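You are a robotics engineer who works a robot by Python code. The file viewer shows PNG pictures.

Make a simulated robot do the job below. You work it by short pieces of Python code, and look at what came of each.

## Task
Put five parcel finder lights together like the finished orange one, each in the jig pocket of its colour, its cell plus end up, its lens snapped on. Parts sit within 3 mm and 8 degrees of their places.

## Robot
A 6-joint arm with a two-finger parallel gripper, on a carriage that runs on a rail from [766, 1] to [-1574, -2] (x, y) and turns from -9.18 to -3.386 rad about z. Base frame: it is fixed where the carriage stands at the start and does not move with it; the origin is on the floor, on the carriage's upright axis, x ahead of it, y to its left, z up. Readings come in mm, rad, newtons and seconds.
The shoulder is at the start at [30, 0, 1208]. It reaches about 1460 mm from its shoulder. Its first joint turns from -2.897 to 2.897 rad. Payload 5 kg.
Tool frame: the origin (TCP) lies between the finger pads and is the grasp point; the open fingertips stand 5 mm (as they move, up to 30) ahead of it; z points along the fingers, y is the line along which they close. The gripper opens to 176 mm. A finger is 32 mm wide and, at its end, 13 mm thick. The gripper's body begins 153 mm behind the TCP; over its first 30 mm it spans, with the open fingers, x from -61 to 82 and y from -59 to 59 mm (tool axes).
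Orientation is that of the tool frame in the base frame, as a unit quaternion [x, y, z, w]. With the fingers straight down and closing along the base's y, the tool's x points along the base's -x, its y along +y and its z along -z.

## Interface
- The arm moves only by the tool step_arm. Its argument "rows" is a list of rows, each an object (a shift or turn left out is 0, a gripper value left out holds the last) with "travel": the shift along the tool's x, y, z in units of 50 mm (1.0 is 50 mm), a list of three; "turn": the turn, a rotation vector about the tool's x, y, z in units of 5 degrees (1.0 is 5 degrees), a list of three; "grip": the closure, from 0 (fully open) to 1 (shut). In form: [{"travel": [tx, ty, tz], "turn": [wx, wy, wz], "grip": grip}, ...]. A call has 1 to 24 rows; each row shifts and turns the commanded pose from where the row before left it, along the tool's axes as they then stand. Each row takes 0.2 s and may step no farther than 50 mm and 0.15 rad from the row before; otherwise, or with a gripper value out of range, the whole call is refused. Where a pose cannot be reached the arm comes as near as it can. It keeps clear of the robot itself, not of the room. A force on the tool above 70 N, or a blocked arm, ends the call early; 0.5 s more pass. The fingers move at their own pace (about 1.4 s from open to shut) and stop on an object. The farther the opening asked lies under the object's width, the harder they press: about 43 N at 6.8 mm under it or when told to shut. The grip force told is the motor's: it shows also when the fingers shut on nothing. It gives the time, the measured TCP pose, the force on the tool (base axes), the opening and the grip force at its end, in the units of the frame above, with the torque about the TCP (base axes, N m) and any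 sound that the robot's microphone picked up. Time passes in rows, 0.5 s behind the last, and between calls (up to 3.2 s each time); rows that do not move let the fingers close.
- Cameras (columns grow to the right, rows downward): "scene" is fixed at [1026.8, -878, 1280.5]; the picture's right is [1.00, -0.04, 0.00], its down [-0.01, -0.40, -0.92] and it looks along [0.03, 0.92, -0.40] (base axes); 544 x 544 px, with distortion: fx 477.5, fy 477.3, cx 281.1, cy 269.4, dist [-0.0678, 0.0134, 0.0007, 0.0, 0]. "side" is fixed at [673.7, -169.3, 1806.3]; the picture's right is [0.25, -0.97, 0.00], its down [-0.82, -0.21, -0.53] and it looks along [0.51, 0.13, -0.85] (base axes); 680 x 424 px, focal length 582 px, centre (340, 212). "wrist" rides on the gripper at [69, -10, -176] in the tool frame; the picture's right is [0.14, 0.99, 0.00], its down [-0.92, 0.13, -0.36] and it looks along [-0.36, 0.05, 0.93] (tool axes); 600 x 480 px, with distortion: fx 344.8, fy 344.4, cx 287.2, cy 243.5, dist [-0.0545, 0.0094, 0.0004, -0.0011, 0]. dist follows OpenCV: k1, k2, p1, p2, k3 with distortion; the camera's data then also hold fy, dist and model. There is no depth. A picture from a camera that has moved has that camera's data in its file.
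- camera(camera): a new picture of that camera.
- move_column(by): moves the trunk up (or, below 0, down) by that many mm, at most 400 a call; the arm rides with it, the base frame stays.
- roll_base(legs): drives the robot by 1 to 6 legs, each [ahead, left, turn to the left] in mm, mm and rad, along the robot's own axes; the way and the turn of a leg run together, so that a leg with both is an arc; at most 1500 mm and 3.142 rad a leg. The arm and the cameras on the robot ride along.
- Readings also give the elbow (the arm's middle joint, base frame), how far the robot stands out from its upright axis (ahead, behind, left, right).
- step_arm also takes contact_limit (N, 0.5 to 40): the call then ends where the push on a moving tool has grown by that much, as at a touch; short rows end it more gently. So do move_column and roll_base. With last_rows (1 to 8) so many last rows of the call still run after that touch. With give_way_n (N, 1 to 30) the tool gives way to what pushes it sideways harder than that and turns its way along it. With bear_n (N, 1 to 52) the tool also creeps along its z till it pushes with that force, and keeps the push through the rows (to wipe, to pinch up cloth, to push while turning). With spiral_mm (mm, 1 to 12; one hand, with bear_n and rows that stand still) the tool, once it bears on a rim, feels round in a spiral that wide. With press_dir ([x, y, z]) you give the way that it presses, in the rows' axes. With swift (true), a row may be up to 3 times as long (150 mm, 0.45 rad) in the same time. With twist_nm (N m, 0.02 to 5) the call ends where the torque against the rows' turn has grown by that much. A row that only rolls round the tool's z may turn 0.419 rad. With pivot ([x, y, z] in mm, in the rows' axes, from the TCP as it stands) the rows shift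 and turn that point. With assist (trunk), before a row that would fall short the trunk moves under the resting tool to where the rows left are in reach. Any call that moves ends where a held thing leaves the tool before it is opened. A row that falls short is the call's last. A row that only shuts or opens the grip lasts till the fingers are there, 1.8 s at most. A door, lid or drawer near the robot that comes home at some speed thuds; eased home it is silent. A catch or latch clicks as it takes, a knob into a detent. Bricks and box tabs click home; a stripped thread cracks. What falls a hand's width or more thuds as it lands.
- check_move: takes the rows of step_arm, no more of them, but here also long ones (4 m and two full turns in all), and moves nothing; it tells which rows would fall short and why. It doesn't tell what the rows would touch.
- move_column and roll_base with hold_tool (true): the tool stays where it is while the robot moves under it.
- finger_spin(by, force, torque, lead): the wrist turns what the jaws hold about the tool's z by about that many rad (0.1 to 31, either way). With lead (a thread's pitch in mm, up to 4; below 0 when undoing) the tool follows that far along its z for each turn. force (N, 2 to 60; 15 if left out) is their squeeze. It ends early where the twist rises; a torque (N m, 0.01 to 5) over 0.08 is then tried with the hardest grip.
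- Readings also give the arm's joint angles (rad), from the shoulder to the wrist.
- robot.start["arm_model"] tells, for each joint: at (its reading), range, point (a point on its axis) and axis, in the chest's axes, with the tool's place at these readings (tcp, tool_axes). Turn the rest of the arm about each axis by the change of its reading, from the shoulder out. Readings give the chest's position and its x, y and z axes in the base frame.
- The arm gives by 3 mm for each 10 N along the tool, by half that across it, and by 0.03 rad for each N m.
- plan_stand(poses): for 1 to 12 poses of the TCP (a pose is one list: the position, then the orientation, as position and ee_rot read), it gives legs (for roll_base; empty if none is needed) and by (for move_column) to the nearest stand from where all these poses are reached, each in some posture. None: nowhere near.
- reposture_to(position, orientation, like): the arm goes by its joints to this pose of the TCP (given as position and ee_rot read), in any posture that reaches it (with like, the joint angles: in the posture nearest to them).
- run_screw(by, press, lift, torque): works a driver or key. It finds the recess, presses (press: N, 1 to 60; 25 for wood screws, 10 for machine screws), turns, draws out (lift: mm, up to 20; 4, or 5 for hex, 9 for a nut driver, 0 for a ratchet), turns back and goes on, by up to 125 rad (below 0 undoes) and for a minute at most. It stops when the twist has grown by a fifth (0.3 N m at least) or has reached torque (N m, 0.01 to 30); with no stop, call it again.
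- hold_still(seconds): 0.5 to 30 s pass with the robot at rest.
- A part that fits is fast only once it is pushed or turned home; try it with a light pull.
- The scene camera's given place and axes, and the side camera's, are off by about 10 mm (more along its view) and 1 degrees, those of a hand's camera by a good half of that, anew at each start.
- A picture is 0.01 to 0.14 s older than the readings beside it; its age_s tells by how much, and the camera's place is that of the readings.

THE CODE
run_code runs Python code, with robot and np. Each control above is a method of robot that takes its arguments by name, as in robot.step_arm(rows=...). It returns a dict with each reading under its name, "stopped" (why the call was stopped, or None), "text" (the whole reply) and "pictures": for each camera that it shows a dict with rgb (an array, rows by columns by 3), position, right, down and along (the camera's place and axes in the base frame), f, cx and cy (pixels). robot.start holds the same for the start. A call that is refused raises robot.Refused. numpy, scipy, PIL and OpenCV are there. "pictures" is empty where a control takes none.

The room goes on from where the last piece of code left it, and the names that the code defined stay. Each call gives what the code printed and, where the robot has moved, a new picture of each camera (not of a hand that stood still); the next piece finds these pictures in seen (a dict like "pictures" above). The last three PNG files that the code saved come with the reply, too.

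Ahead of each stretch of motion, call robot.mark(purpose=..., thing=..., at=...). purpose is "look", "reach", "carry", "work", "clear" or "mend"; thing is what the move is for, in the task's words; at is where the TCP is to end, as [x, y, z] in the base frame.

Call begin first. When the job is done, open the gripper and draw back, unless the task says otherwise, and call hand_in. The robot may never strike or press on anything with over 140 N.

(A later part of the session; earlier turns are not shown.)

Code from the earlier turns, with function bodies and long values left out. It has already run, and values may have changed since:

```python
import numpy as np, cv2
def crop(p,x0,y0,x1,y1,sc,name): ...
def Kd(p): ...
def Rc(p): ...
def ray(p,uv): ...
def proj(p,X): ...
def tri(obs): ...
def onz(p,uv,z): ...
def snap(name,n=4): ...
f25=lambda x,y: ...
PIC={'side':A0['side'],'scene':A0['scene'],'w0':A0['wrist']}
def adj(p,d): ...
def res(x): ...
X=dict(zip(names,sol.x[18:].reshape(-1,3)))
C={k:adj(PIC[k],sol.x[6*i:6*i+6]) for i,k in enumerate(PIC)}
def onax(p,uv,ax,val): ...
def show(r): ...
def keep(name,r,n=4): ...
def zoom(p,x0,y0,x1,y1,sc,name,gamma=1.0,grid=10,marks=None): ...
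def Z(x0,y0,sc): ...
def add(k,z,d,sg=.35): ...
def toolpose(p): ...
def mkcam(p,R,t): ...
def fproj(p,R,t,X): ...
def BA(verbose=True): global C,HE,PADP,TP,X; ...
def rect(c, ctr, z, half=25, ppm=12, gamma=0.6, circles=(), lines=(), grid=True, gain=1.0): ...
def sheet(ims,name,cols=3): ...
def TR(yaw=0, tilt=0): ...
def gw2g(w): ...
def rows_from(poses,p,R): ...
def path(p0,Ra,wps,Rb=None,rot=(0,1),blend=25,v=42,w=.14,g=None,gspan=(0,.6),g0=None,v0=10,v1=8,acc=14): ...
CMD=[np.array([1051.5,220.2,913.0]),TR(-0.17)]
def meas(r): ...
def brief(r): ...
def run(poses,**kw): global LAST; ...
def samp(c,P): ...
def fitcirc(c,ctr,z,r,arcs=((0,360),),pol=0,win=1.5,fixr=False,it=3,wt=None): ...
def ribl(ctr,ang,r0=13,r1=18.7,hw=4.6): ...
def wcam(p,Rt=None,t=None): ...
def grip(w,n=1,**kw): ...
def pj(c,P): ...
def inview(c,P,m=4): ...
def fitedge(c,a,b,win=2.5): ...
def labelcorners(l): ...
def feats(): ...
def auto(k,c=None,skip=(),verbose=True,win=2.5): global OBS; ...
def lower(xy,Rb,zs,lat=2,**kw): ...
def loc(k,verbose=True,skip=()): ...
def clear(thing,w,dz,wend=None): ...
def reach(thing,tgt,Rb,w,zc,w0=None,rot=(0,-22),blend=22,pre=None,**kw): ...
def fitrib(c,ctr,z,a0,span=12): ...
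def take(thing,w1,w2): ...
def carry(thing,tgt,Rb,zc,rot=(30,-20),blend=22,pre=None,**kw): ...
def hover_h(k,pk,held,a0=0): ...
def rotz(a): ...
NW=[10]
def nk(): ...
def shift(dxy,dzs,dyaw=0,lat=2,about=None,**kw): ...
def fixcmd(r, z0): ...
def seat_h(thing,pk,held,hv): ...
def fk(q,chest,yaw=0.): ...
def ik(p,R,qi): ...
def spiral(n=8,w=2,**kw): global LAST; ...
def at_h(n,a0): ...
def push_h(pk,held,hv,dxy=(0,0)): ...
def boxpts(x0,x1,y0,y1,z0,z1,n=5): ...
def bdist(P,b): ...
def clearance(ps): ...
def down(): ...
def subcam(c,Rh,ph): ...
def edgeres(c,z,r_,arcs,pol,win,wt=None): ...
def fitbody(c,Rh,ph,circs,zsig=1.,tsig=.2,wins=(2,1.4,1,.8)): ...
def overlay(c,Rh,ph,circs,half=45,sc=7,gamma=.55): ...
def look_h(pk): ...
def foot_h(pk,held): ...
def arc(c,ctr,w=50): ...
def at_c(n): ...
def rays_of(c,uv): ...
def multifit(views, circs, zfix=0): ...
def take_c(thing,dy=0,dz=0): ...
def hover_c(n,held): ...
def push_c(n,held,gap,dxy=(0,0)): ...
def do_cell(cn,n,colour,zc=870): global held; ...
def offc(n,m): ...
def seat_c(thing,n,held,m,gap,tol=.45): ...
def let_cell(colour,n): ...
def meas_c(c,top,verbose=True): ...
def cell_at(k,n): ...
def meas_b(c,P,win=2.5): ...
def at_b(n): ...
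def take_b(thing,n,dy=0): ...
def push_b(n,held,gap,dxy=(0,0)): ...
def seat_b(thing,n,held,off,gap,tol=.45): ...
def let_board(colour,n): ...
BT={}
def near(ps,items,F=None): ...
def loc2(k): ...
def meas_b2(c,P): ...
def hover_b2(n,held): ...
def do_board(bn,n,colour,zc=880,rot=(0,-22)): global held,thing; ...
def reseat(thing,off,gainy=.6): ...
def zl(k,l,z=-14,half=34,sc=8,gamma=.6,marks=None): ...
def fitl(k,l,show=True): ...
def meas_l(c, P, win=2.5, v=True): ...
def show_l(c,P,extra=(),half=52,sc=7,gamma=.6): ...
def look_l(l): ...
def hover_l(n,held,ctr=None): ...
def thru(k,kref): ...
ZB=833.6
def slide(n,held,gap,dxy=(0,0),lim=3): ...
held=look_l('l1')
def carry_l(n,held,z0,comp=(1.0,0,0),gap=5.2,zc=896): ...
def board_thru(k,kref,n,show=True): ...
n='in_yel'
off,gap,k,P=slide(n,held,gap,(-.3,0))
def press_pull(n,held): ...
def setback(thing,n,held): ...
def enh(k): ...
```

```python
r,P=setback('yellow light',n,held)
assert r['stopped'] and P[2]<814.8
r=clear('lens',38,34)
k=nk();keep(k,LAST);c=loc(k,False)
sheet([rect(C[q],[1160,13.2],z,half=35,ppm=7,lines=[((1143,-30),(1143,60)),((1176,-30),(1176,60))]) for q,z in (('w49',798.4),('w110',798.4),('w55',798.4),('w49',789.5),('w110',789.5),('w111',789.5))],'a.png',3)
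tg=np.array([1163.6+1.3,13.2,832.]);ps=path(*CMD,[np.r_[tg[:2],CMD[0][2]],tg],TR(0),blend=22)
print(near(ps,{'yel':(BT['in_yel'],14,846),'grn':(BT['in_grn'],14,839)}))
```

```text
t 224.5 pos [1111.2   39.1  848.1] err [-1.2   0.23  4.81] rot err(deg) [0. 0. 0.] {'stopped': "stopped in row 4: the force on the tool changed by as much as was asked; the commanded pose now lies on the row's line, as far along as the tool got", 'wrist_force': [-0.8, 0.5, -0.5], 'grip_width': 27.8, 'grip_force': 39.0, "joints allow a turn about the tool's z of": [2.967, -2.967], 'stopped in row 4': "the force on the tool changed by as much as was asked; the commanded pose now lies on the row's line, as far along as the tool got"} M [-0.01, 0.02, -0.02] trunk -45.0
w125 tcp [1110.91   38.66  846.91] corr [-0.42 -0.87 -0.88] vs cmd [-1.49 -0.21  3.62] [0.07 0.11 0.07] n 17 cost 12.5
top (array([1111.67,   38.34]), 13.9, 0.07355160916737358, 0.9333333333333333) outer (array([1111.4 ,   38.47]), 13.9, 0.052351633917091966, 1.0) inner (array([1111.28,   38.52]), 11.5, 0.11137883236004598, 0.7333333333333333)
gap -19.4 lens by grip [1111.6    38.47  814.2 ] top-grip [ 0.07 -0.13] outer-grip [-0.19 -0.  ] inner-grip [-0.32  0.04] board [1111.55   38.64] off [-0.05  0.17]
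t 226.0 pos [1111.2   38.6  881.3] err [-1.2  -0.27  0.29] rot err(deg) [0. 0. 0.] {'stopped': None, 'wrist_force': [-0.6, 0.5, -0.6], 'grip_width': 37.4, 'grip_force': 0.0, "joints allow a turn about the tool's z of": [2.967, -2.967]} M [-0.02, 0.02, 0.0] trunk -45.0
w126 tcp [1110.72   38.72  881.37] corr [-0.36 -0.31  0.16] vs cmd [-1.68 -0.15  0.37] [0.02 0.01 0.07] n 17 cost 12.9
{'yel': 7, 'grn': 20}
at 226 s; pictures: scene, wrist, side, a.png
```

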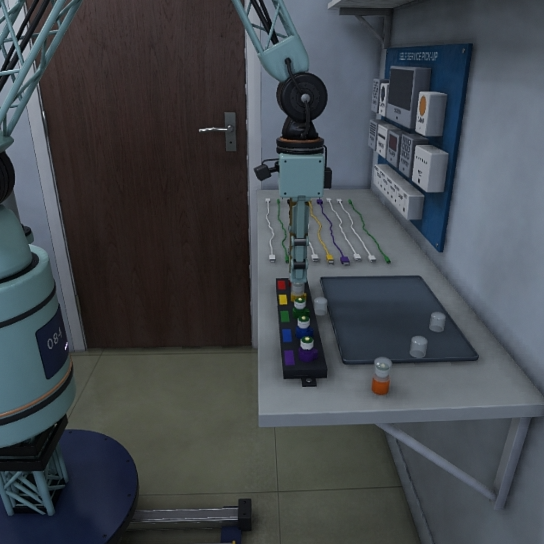

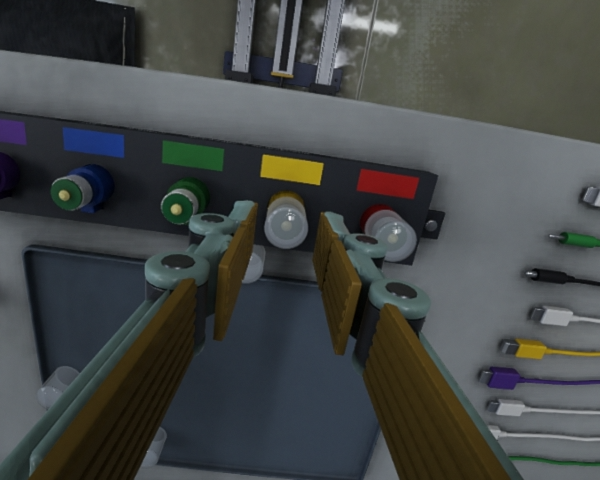

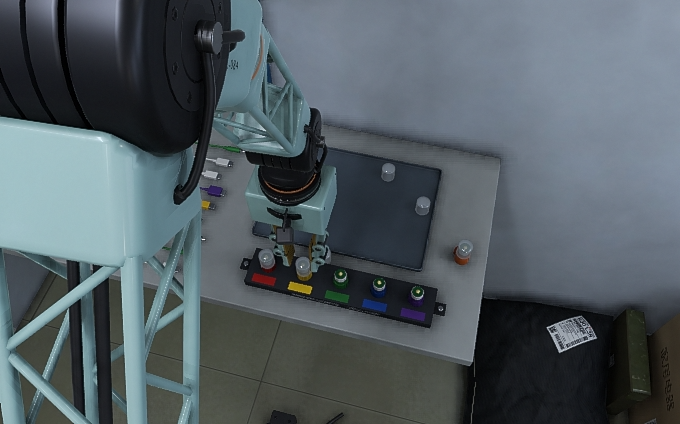

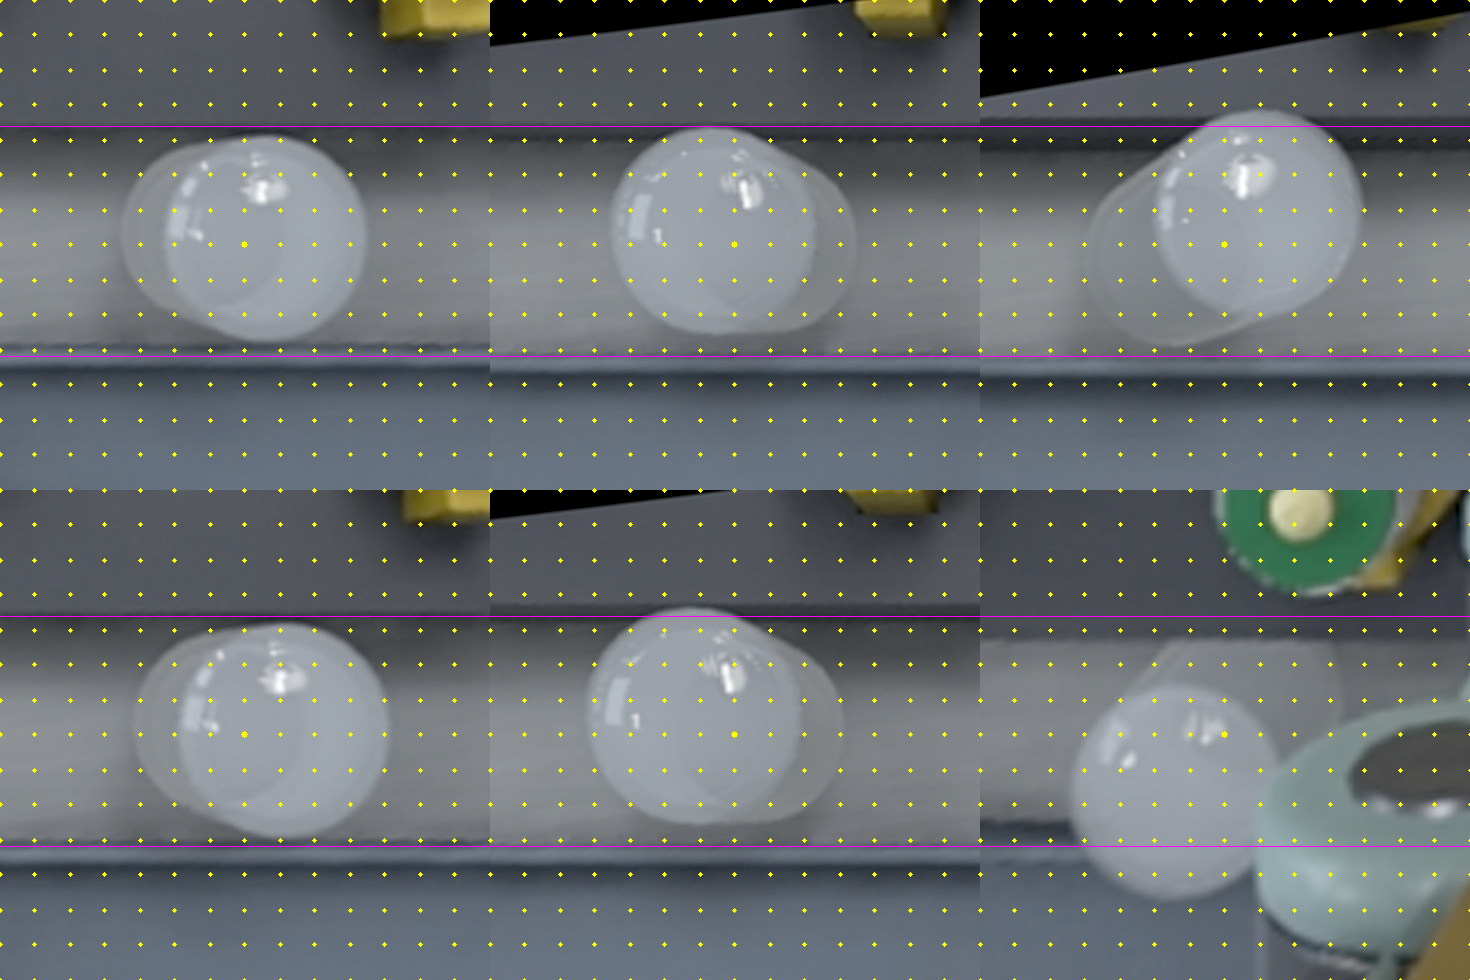

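```python
r=reach('lens',tg,TR(0),38,CMD[0][2]+1,blend=20)
h=look_l('l5');k='w%d'%NW[0]
try: loc(k,False)
except Exception as e: print(e)
```

```text
6 every row is in reach
t 227.6 pos [1165.4   12.7  831.8] err [ 0.5 -0.5 -0.2] rot err(deg) [ 0.    0.11 -0.  ] {'stopped': None, 'wrist_force': [-0.2, 0.5, 0.0], 'grip_width': 37.4, 'grip_force': 0.0, "joints allow a turn about the tool's z of": [2.967, -2.967]} M [0.01, 0.0, 0.02] trunk -45.0
top (array([1158.86,   13.87]), 13.9, 0.055907311447835895, 0.95) outer (array([1158.63,   13.8 ]), 13.9, 0.03934998680501778, 0.7) inner (array([1158.73,   13.76]), 11.5, 0.06137971488692795, 0.5)
w127 lens [1158.8    13.82  780.6 ] tcp [1164.58   13.42  831.56] in hand [ 5.64  0.3  50.98]
w127 tcp [1164.51   12.89  831.02] corr [-0.07 -0.52 -0.54] vs cmd [-0.39 -0.31 -0.98] [0.06 0.13 0.07] n 16 cost 8.6
at 228 s; pictures: scene, wrist, side, a.png
```

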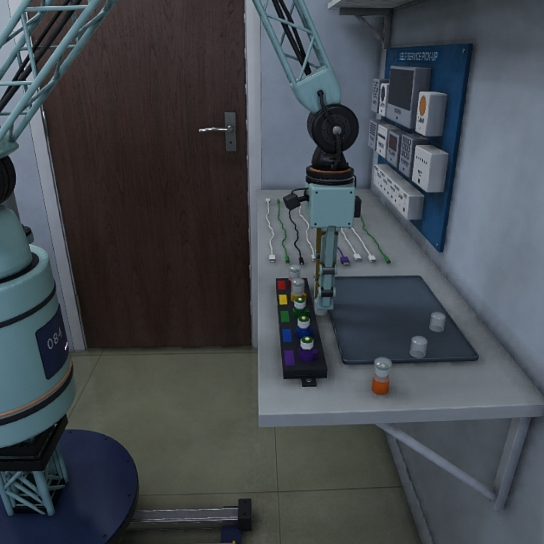

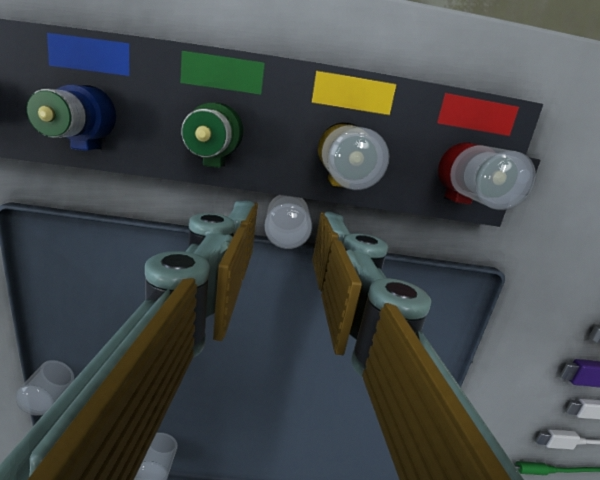

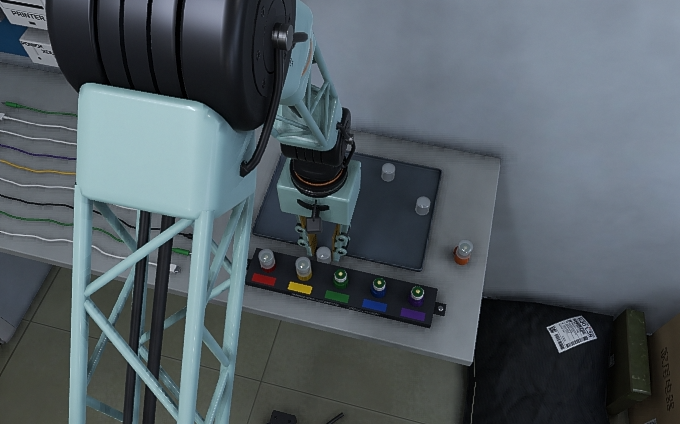

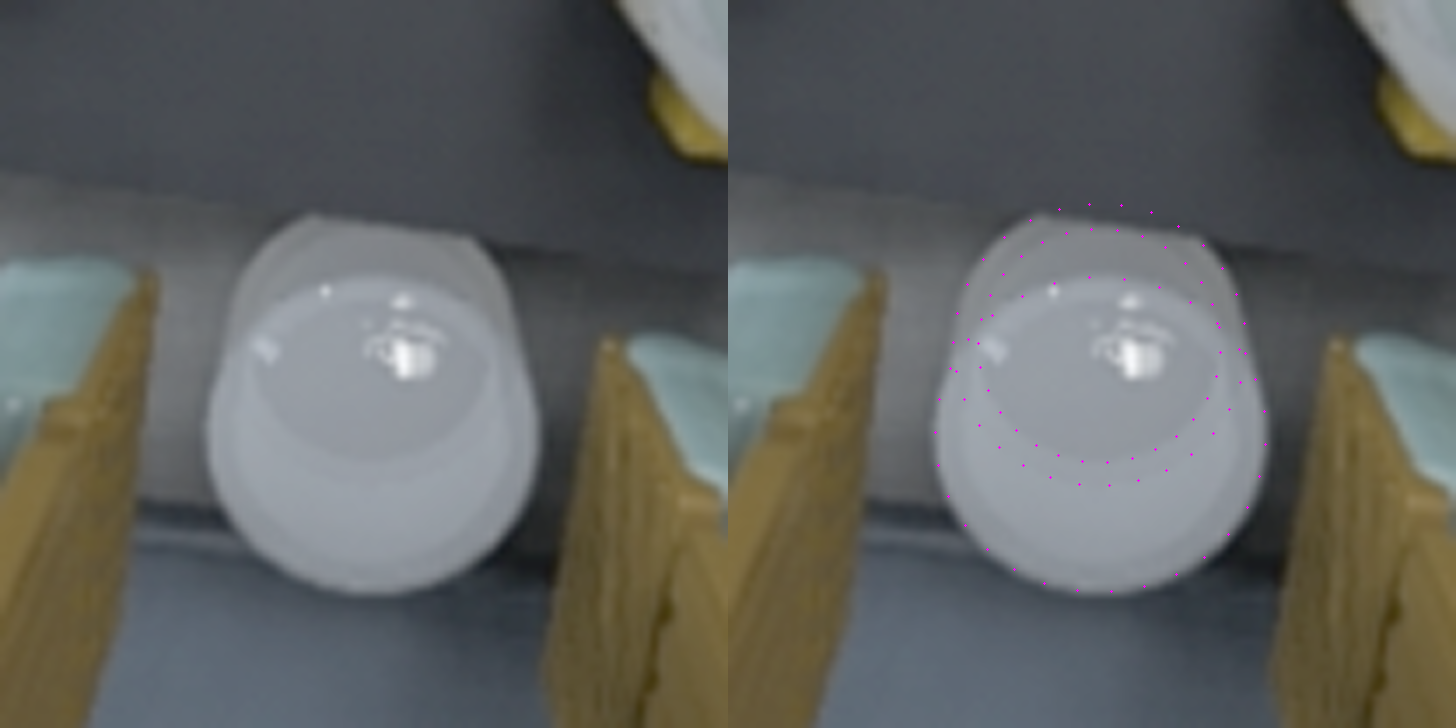

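```python
for n_ in ('in_grn','in_blu'): print(n_,meas_b(C['w127'],BT[n_],1.5)[0]-BT[n_][:2],meas_b(C['w126'],BT[n_],1.5)[0]-BT[n_][:2],meas_b(C['w120'],BT[n_],1.5)[0]-BT[n_][:2])
robot.mark(purpose='reach',thing='lens',at=(CMD[0]+[-.6,.3,-9.4]).tolist())
r=shift([-.6,.3],[4,7.6,9.4],contact_limit=4)
assert not r['stopped']
r=take('lens',28,20.5)
k=nk();keep(k,LAST);c=loc(k,False);Rt,t=TP[k];P=X['T5'].copy();m=meas_l(c,P);P[:2]=m[0]-[.08,0];held=Rt.T@(P-t);print(P,held);kref=k
sheet(show_l(c,P),'a.png',2)
```

```text
in_grn [0.07 0.22] [0.03 0.28] [0.01 0.17]
in_blu [ 0.06 -0.1 ] [0.05 0.14] [0.09 0.16]
t 228.6 pos [1163.7   13.4  822.6] err [-0.6 -0.1  0. ] rot err(deg) [0. 0. 0.] {'stopped': None, 'wrist_force': [0.7, 0.5, 0.0], 'grip_width': 37.4, 'grip_force': 0.1, "joints allow a turn about the tool's z of": [2.967, -2.967]} M [0.02, -0.01, 0.04] trunk -45.0
t 229.5 pos [1163.6   13.4  822.7] err [-0.7 -0.1  0.1] rot err(deg) [0. 0. 0.] {'stopped': None, 'wrist_force': [-0.1, 0.8, -0.1], 'mean force': [-0.04, 0.03, 0.11], 'grip_width': 27.4, 'grip_force': 42.2, "joints allow a turn about the tool's z of": [2.967, -2.967]} M [0.01, 0.02, -0.04] trunk -45.0
w128 tcp [1163.4    12.95  821.78] corr [-0.63  0.03 -0.43] vs cmd [-0.9  -0.55 -0.82] [0.03 0.1  0.07] n 17 cost 10.2
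top (array([1158.64,   12.74]), 13.9, 0.0646751406430397, 0.9833333333333333) outer (array([1158.45,   12.7 ]), 13.9, 0.06413477371194176, 0.7666666666666667) inner (array([1158.55,   12.66]), 11.5, 0.04871550127534441, 0.6833333333333333)
[1158.56   12.74  780.6 ] [ 4.77 -0.22 41.19]
at 230 s; pictures: scene, wrist, side, a.png
```

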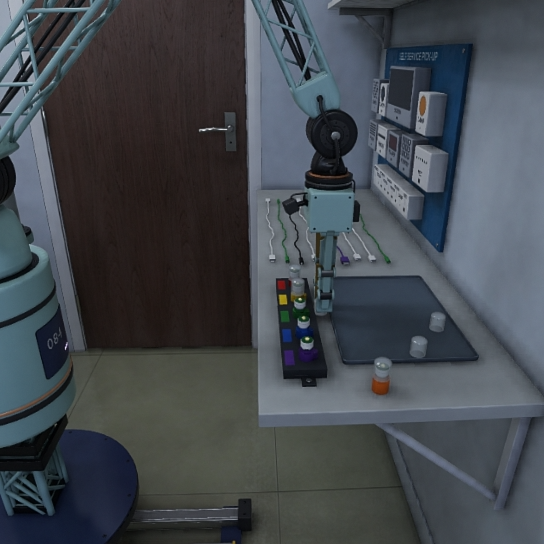

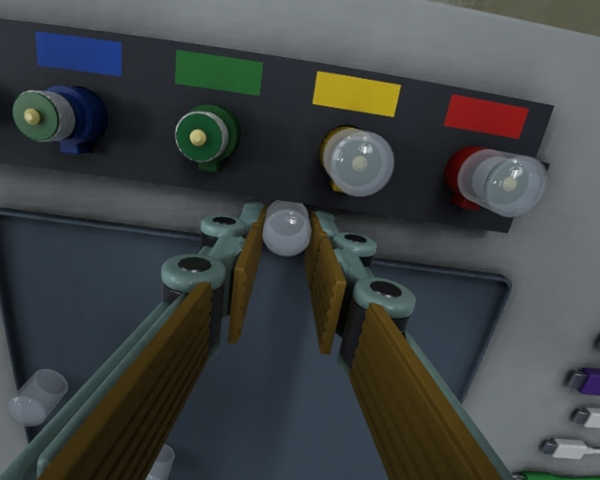

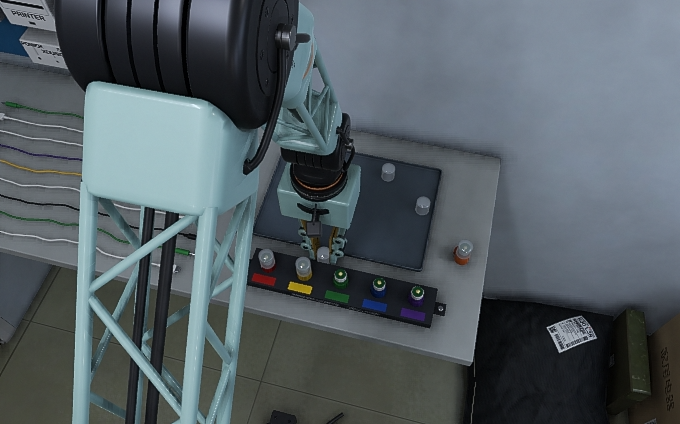

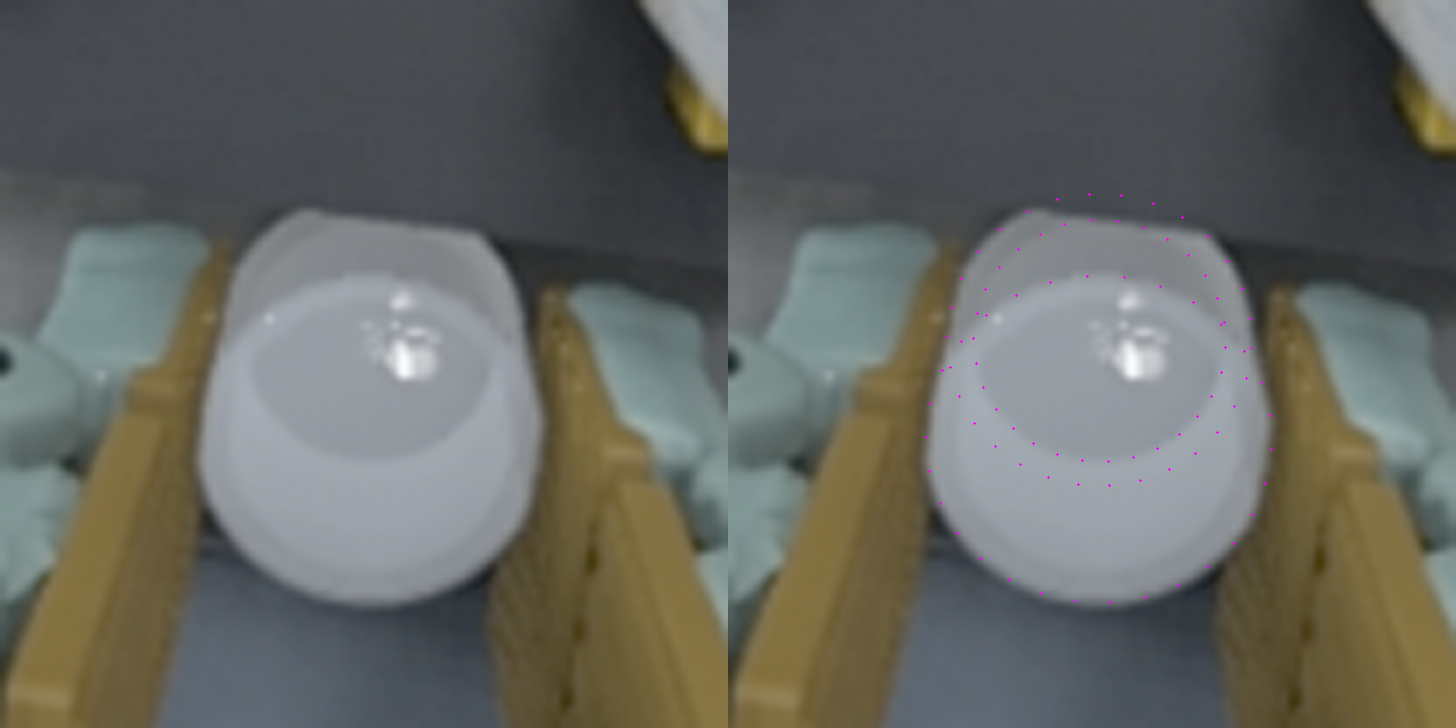

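```python
BT['in_grn']+=[.04,.2,0];BT['in_blu']+=[.07,.07,0]
n='in_grn';tg=np.r_[BT[n][:2],ZB+5.0]-TR(0)@held+[1.3,0,0];robot.mark(purpose='carry',thing='lens',at=tg.tolist())
ps=path(*CMD,[np.r_[CMD[0][0]+6,CMD[0][1],903],np.r_[tg[:2],903],tg],TR(0),blend=28,v1=5)
print(np.array([p[0] for p in ps]));ck=robot.check_move(rows=rows_from(ps,*CMD))['text'];assert 'every row' in ck
r=run(ps)
off,gap,k,P=hover_l(n,held);board_thru(k,kref,n)
```

```text
[[1165.15   13.5   834.02]
 [1166.99   13.5   858.59]
 [1165.27    9.66  894.75]
 [1141.09  -11.93  903.  ]
 [1122.1   -28.45  899.99]
 [1116.94  -32.95  886.84]
 [1116.94  -32.95  879.79]]
t 231.4 pos [1115.4  -32.2  880.1] err [-1.54  0.75  0.31] rot err(deg) [0. 0. 0.] {'stopped': None, 'wrist_force': [0.3, -0.2, -0.1], 'grip_width': 27.4, 'grip_force': 41.0, "joints allow a turn about the tool's z of": [2.967, -2.967]} M [-0.04, -0.03, 0.04] trunk -45.0
w129 tcp [1114.64  -32.11  879.44] corr [ 0.17 -0.79  0.18] vs cmd [-2.3   0.83 -0.35] [0.   0.1  0.08] n 21 cost 13.4
top (array([1109.76,  -32.32]), 13.9, 0.12940272605267555, 0.9666666666666667) outer (array([1109.8 ,  -32.33]), 13.9, 0.04633810009298944, 1.0) inner (array([1109.89,  -32.42]), 11.5, 0.08780462859745874, 0.85)
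gap 4.7 lens by grip [1109.79  -32.35  838.26] top-grip [-0.04  0.03] outer-grip [0.01 0.02] inner-grip [ 0.09 -0.08] board [1110.87  -33.17] off [ 1.07 -0.82]
board seen thru lens (array([1110.26,  -33.47]), 9.9, 0.08620086983930086, 1.0) [-0.61 -0.29]
at 231 s; pictures: scene, wrist, side, a.png, b.png
```

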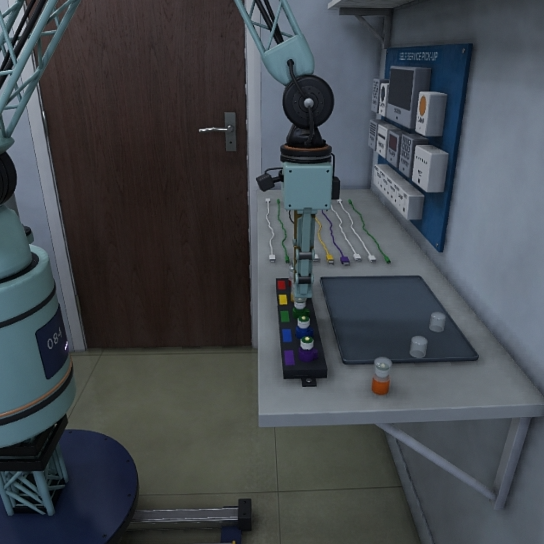

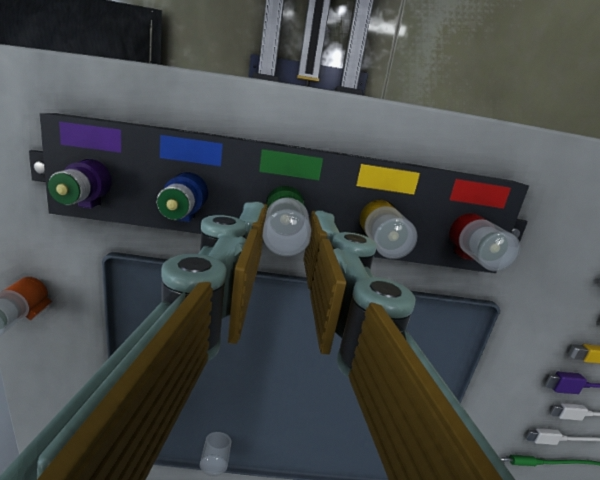

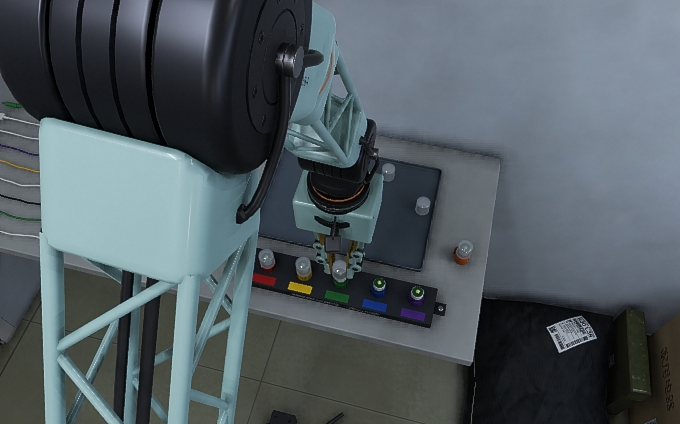

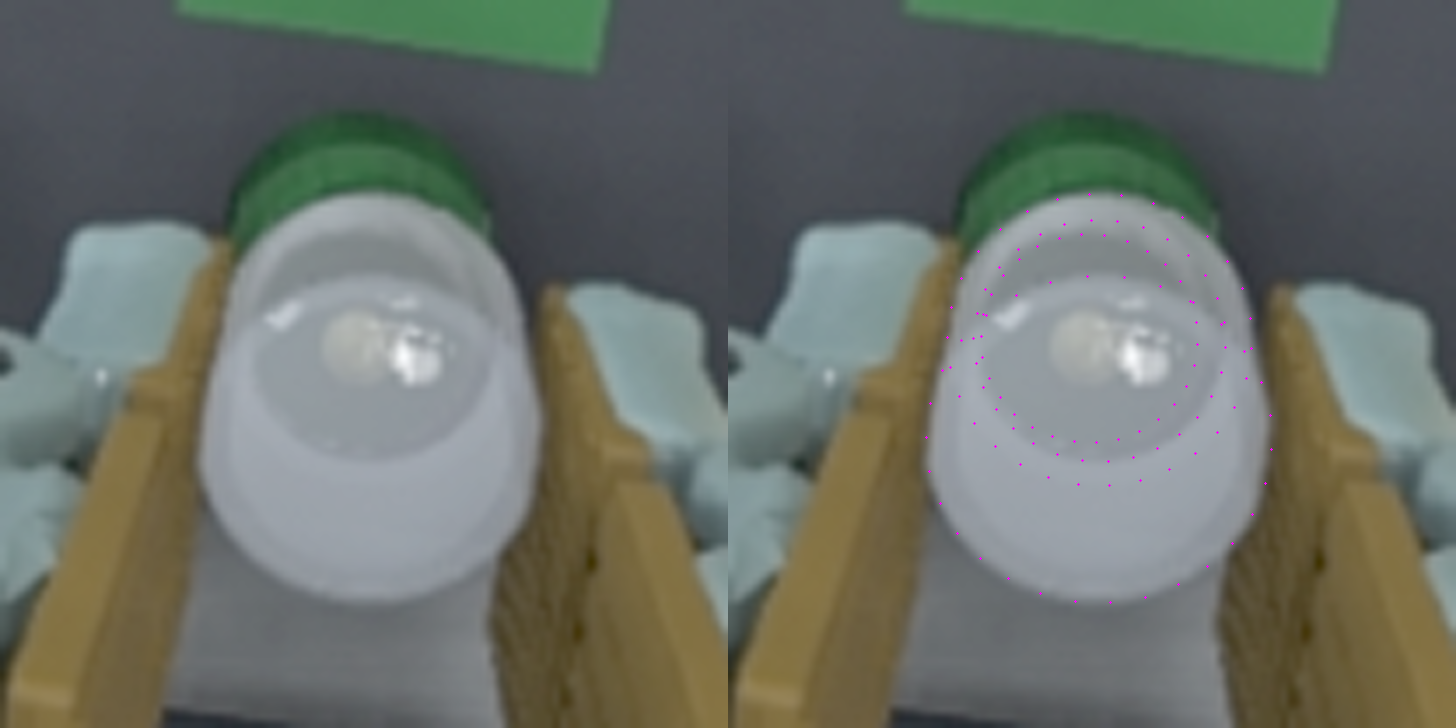

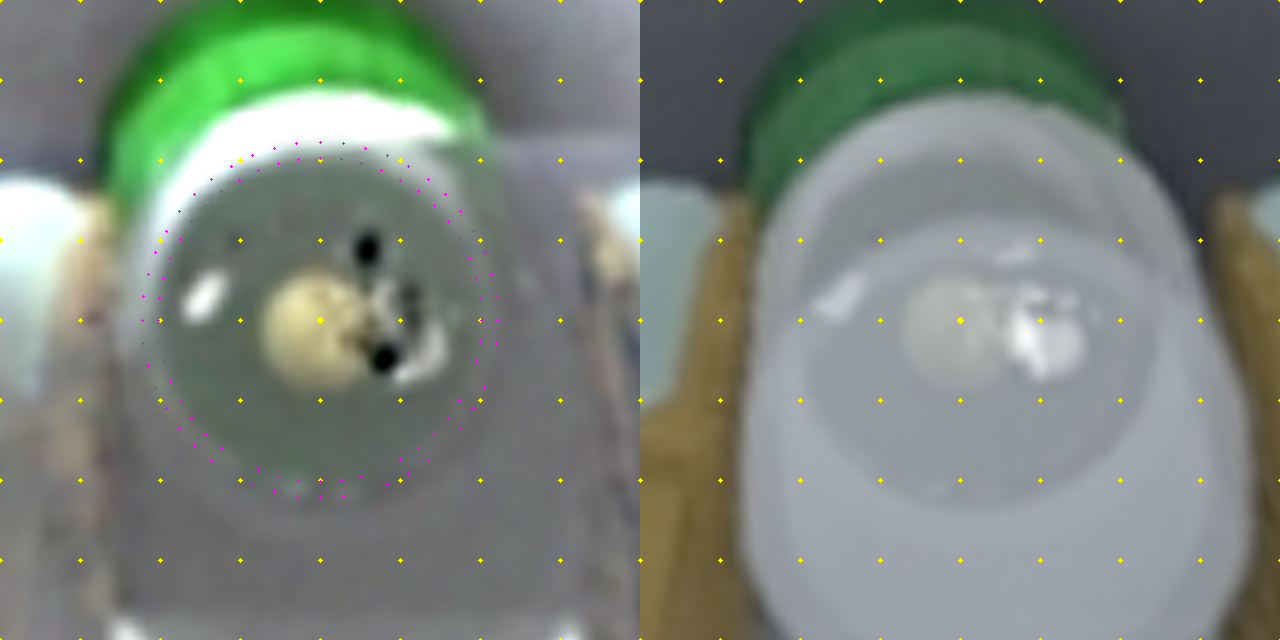

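```python
robot.mark(purpose='carry',thing='lens',at=(CMD[0]+[.4,-.4,-24.5]).tolist())
r=shift([.38,-.38],[1.2,2.2,2.7])
off,gap,k,P=hover_l(n,held);board_thru(k,kref,n,False)
```

```text
t 232.3 pos [1115.8  -32.4  876.8] err [-1.52  0.93 -0.29] rot err(deg) [0. 0. 0.] {'stopped': None, 'wrist_force': [-0.3, -0.1, 0.3], 'grip_width': 27.4, 'grip_force': 40.3, "joints allow a turn about the tool's z of": [2.967, -2.967]} M [0.01, 0.02, 0.0] trunk -45.0
w130 tcp [1115.83  -33.23  876.13] corr [ 0.21  0.03 -0.2 ] vs cmd [-1.49  0.09 -0.96] [0.08 0.09 0.06] n 21 cost 7.8
top (array([1110.92,  -33.44]), 13.9, 0.12661150853212177, 0.9666666666666667) outer (array([1111.  ,  -33.44]), 13.9, 0.040892573192413906, 1.0) inner (array([1111.16,  -33.49]), 11.5, 0.13861128067356532, 0.9833333333333333)
gap 1.3 lens by grip [1111.    -33.41  834.95] top-grip [-0.07 -0.03] outer-grip [ 0.01 -0.03] inner-grip [ 0.16 -0.09] board [1110.87  -33.17] off [-0.13  0.24]
board seen thru lens (array([1110.11,  -33.67]), 9.9, 0.11621401531149012, 1.0) [-0.76 -0.5 ]
at 232 s; pictures: scene, wrist, side, a.png
```

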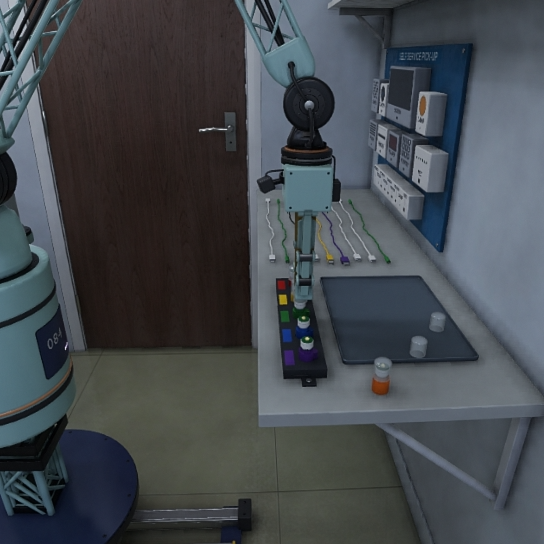

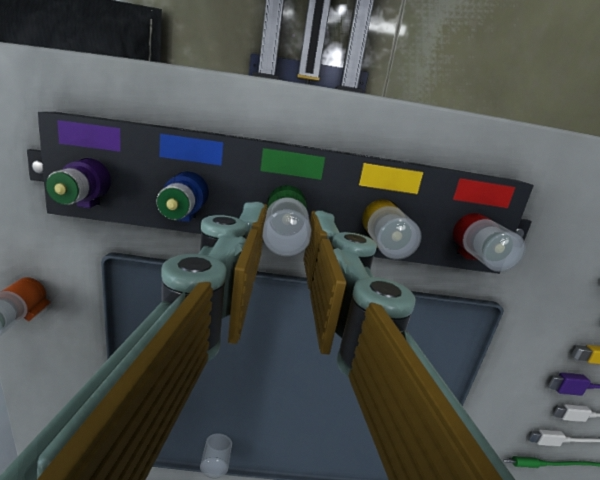

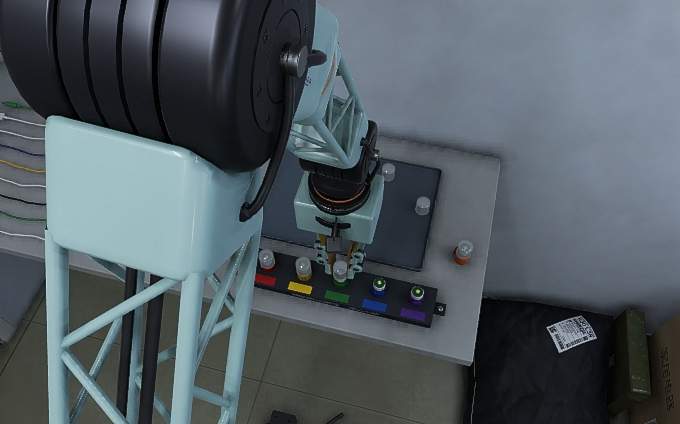

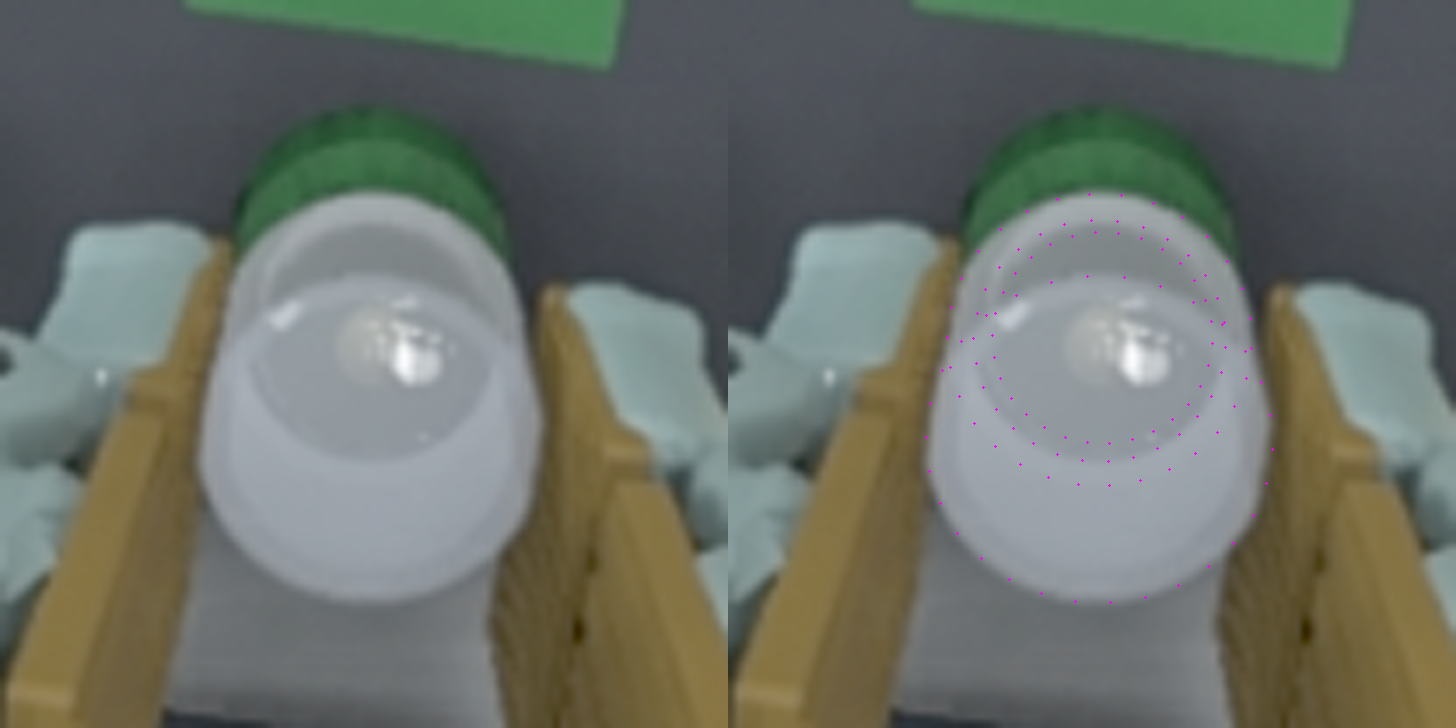

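```python
off,gap,k,P=slide(n,held,gap,(-.1,0))
```

```text
t 235.1 pos [1116.   -32.8  861.2] err [-1.22  0.53  7.86] rot err(deg) [0. 0. 0.] {'stopped': "stopped in row 12: the force on the tool changed by as much as was asked; the commanded pose now lies on the row's line, as far along as the tool got", 'wrist_force': [-0.8, 0.2, 0.9], 'grip_width': 27.4, 'grip_force': 41.1, "joints allow a turn about the tool's z of": [2.967, -2.967], 'stopped in row 12': "the force on the tool changed by as much as was asked; the commanded pose now lies on the row's line, as far along as the tool got"} M [0.01, -0.01, -0.01] trunk -45.0
time: 235.1
position: [1116.0, -32.8, 861.2]
ee_rot: [0.0, 1.0, 0.0, 0.0]
wrist_force: [-0.8, 0.2, 0.9]
moment: [0.01, -0.01, -0.01]
grip_width: 27.4
grip_force: 41.1
joint angles: [0.051, 0.571, 0.0, 2.133, 0.0, 0.44, -0.054]
elbow: [876.5, -17.1, 1598.5]
joints allow a turn about the tool's z of: 
w131 tcp [1116.05  -33.17  860.68] corr [ 0.75 -0.3  -0.43] vs cmd [-1.17  0.15  7.34] [0.03 0.08 0.07] n 20 cost 6.7
top (array([1111.36,  -33.33]), 13.9, 0.14351777562641743, 0.95) outer (array([1111.18,  -33.43]), 13.9, 0.03763906635863545, 1.0) inner (array([1110.71,  -33.49]), 11.5, 0.10260812988872381, 0.8666666666666667)
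gap -14.1 lens by grip [1111.22  -33.38  819.5 ] top-grip [0.14 0.06] outer-grip [-0.04 -0.05] inner-grip [-0.52 -0.11] board [1110.87  -33.17] off [-0.36  0.21]
at 235 s; pictures: scene, wrist, side, a.png
```

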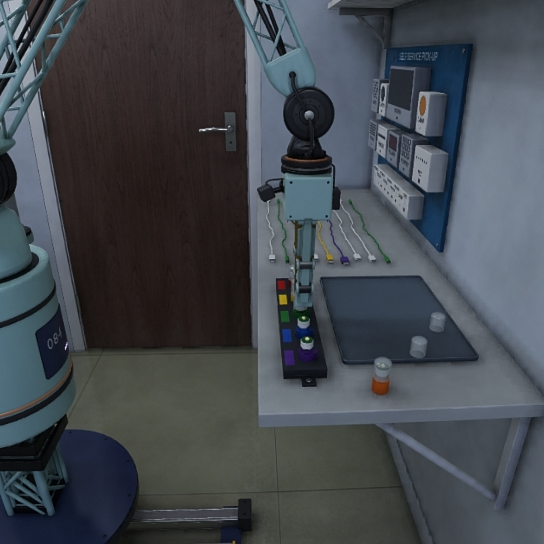

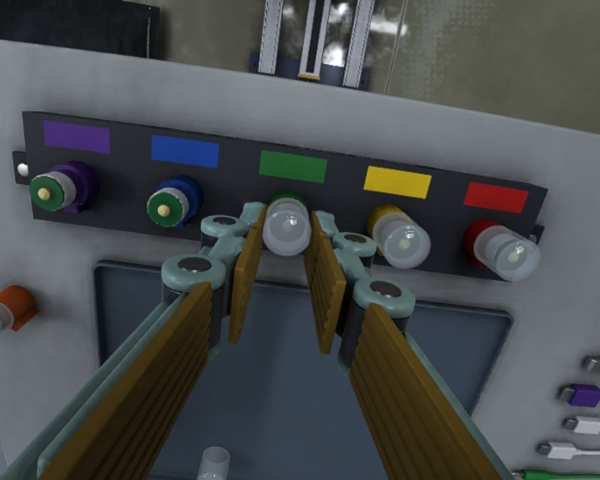

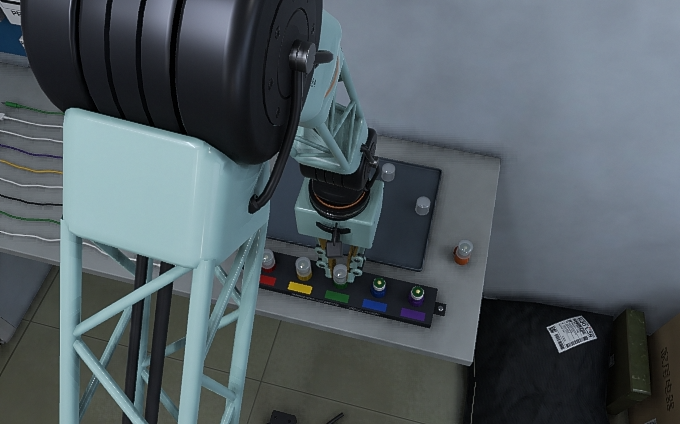

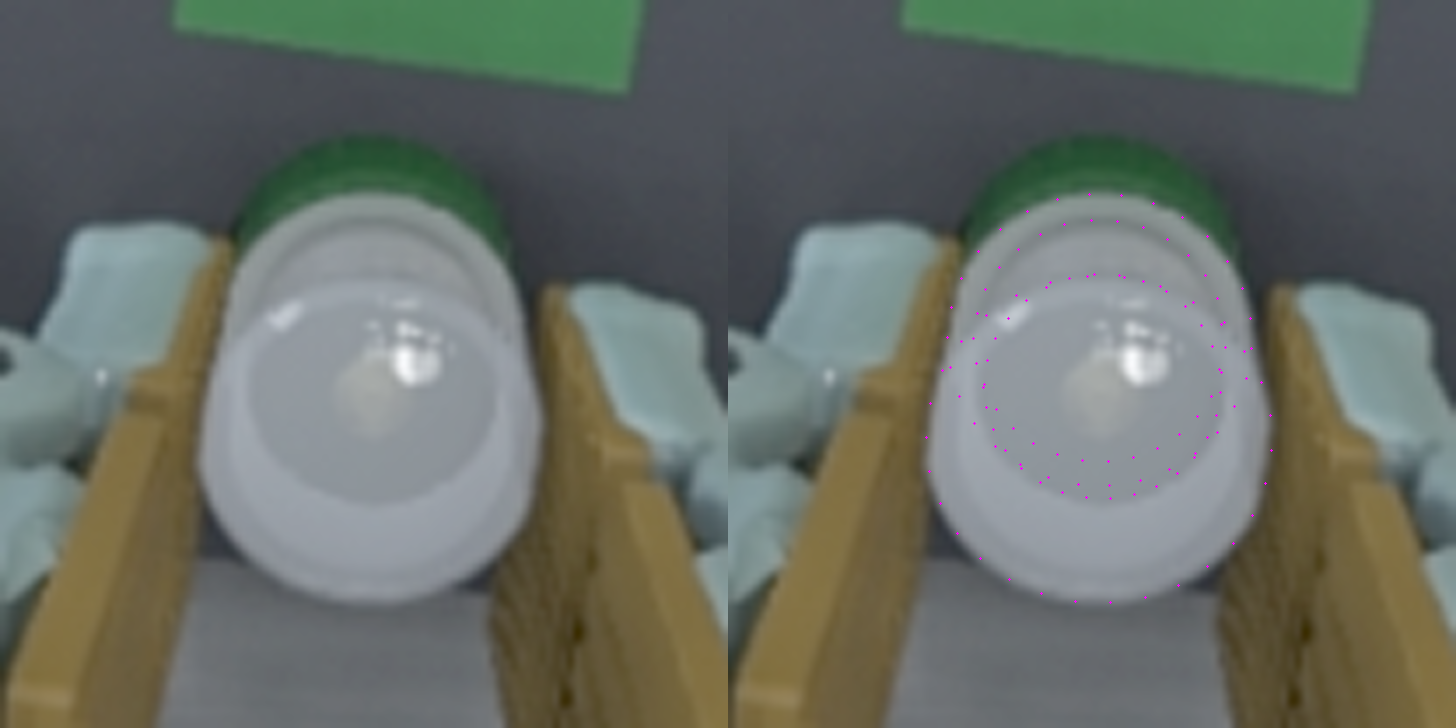

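```python
ims=[]
for q,n_ in (('w131','in_grn'),('w130','in_grn'),('w129','in_grn'),('w127','in_grn'),('w126','in_grn'),('w121','in_grn'),('w112','in_red'),('w121','in_yel'),('w108','in_red')):
    c=C[q];f=fitcirc(c,X[n_],813.0,13.7,arcs=arc(c,X[n_],60),pol=-1,win=1.3,fixr=True,wt={'in_grn':[.3,1,.3],'in_red':[1,1,1],'in_yel':[1,1,0]}[n_]);print(q,n_,f,'board',BT[n_][:2])
    ims.append(rect(c,f[0],813.0,half=20,ppm=12,circles=[13.7]))
sheet(ims,'a.png',3)
```

```text
w131 in_grn (array([1110.95,  -34.48]), 13.7, 0.14469303836168734, 0.6333333333333333) board [1110.87  -33.17]
w130 in_grn (array([1110.43,  -33.5 ]), 13.7, 0.07165087375746992, 1.0) board [1110.87  -33.17]
w129 in_grn (array([1110.5 ,  -33.55]), 13.7, 0.082606617418584, 0.9333333333333333) board [1110.87  -33.17]
w127 in_grn (array([1110.68,  -33.25]), 13.7, 0.07533276619850415, 1.0) board [1110.87  -33.17]
w126 in_grn (array([1110.7 ,  -33.28]), 13.7, 0.0601007056579439, 1.0) board [1110.87  -33.17]
w121 in_grn (array([1110.54,  -33.54]), 13.7, 0.0633225483012172, 0.9666666666666667) board [1110.87  -33.17]
w112 in_red (array([1110.44,  110.53]), 13.7, 0.10763352959875228, 0.9) board [1110.47  110.63]
w121 in_yel (array([1111.18,   38.37]), 13.7, 0.07853425681022053, 0.9666666666666667) board [1111.55   38.64]
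w108 in_red (array([1110.48,  110.48]), 13.7, 0.11307496410401185, 1.0) board [1110.47  110.63]
at 235 s; pictures: a.png
```

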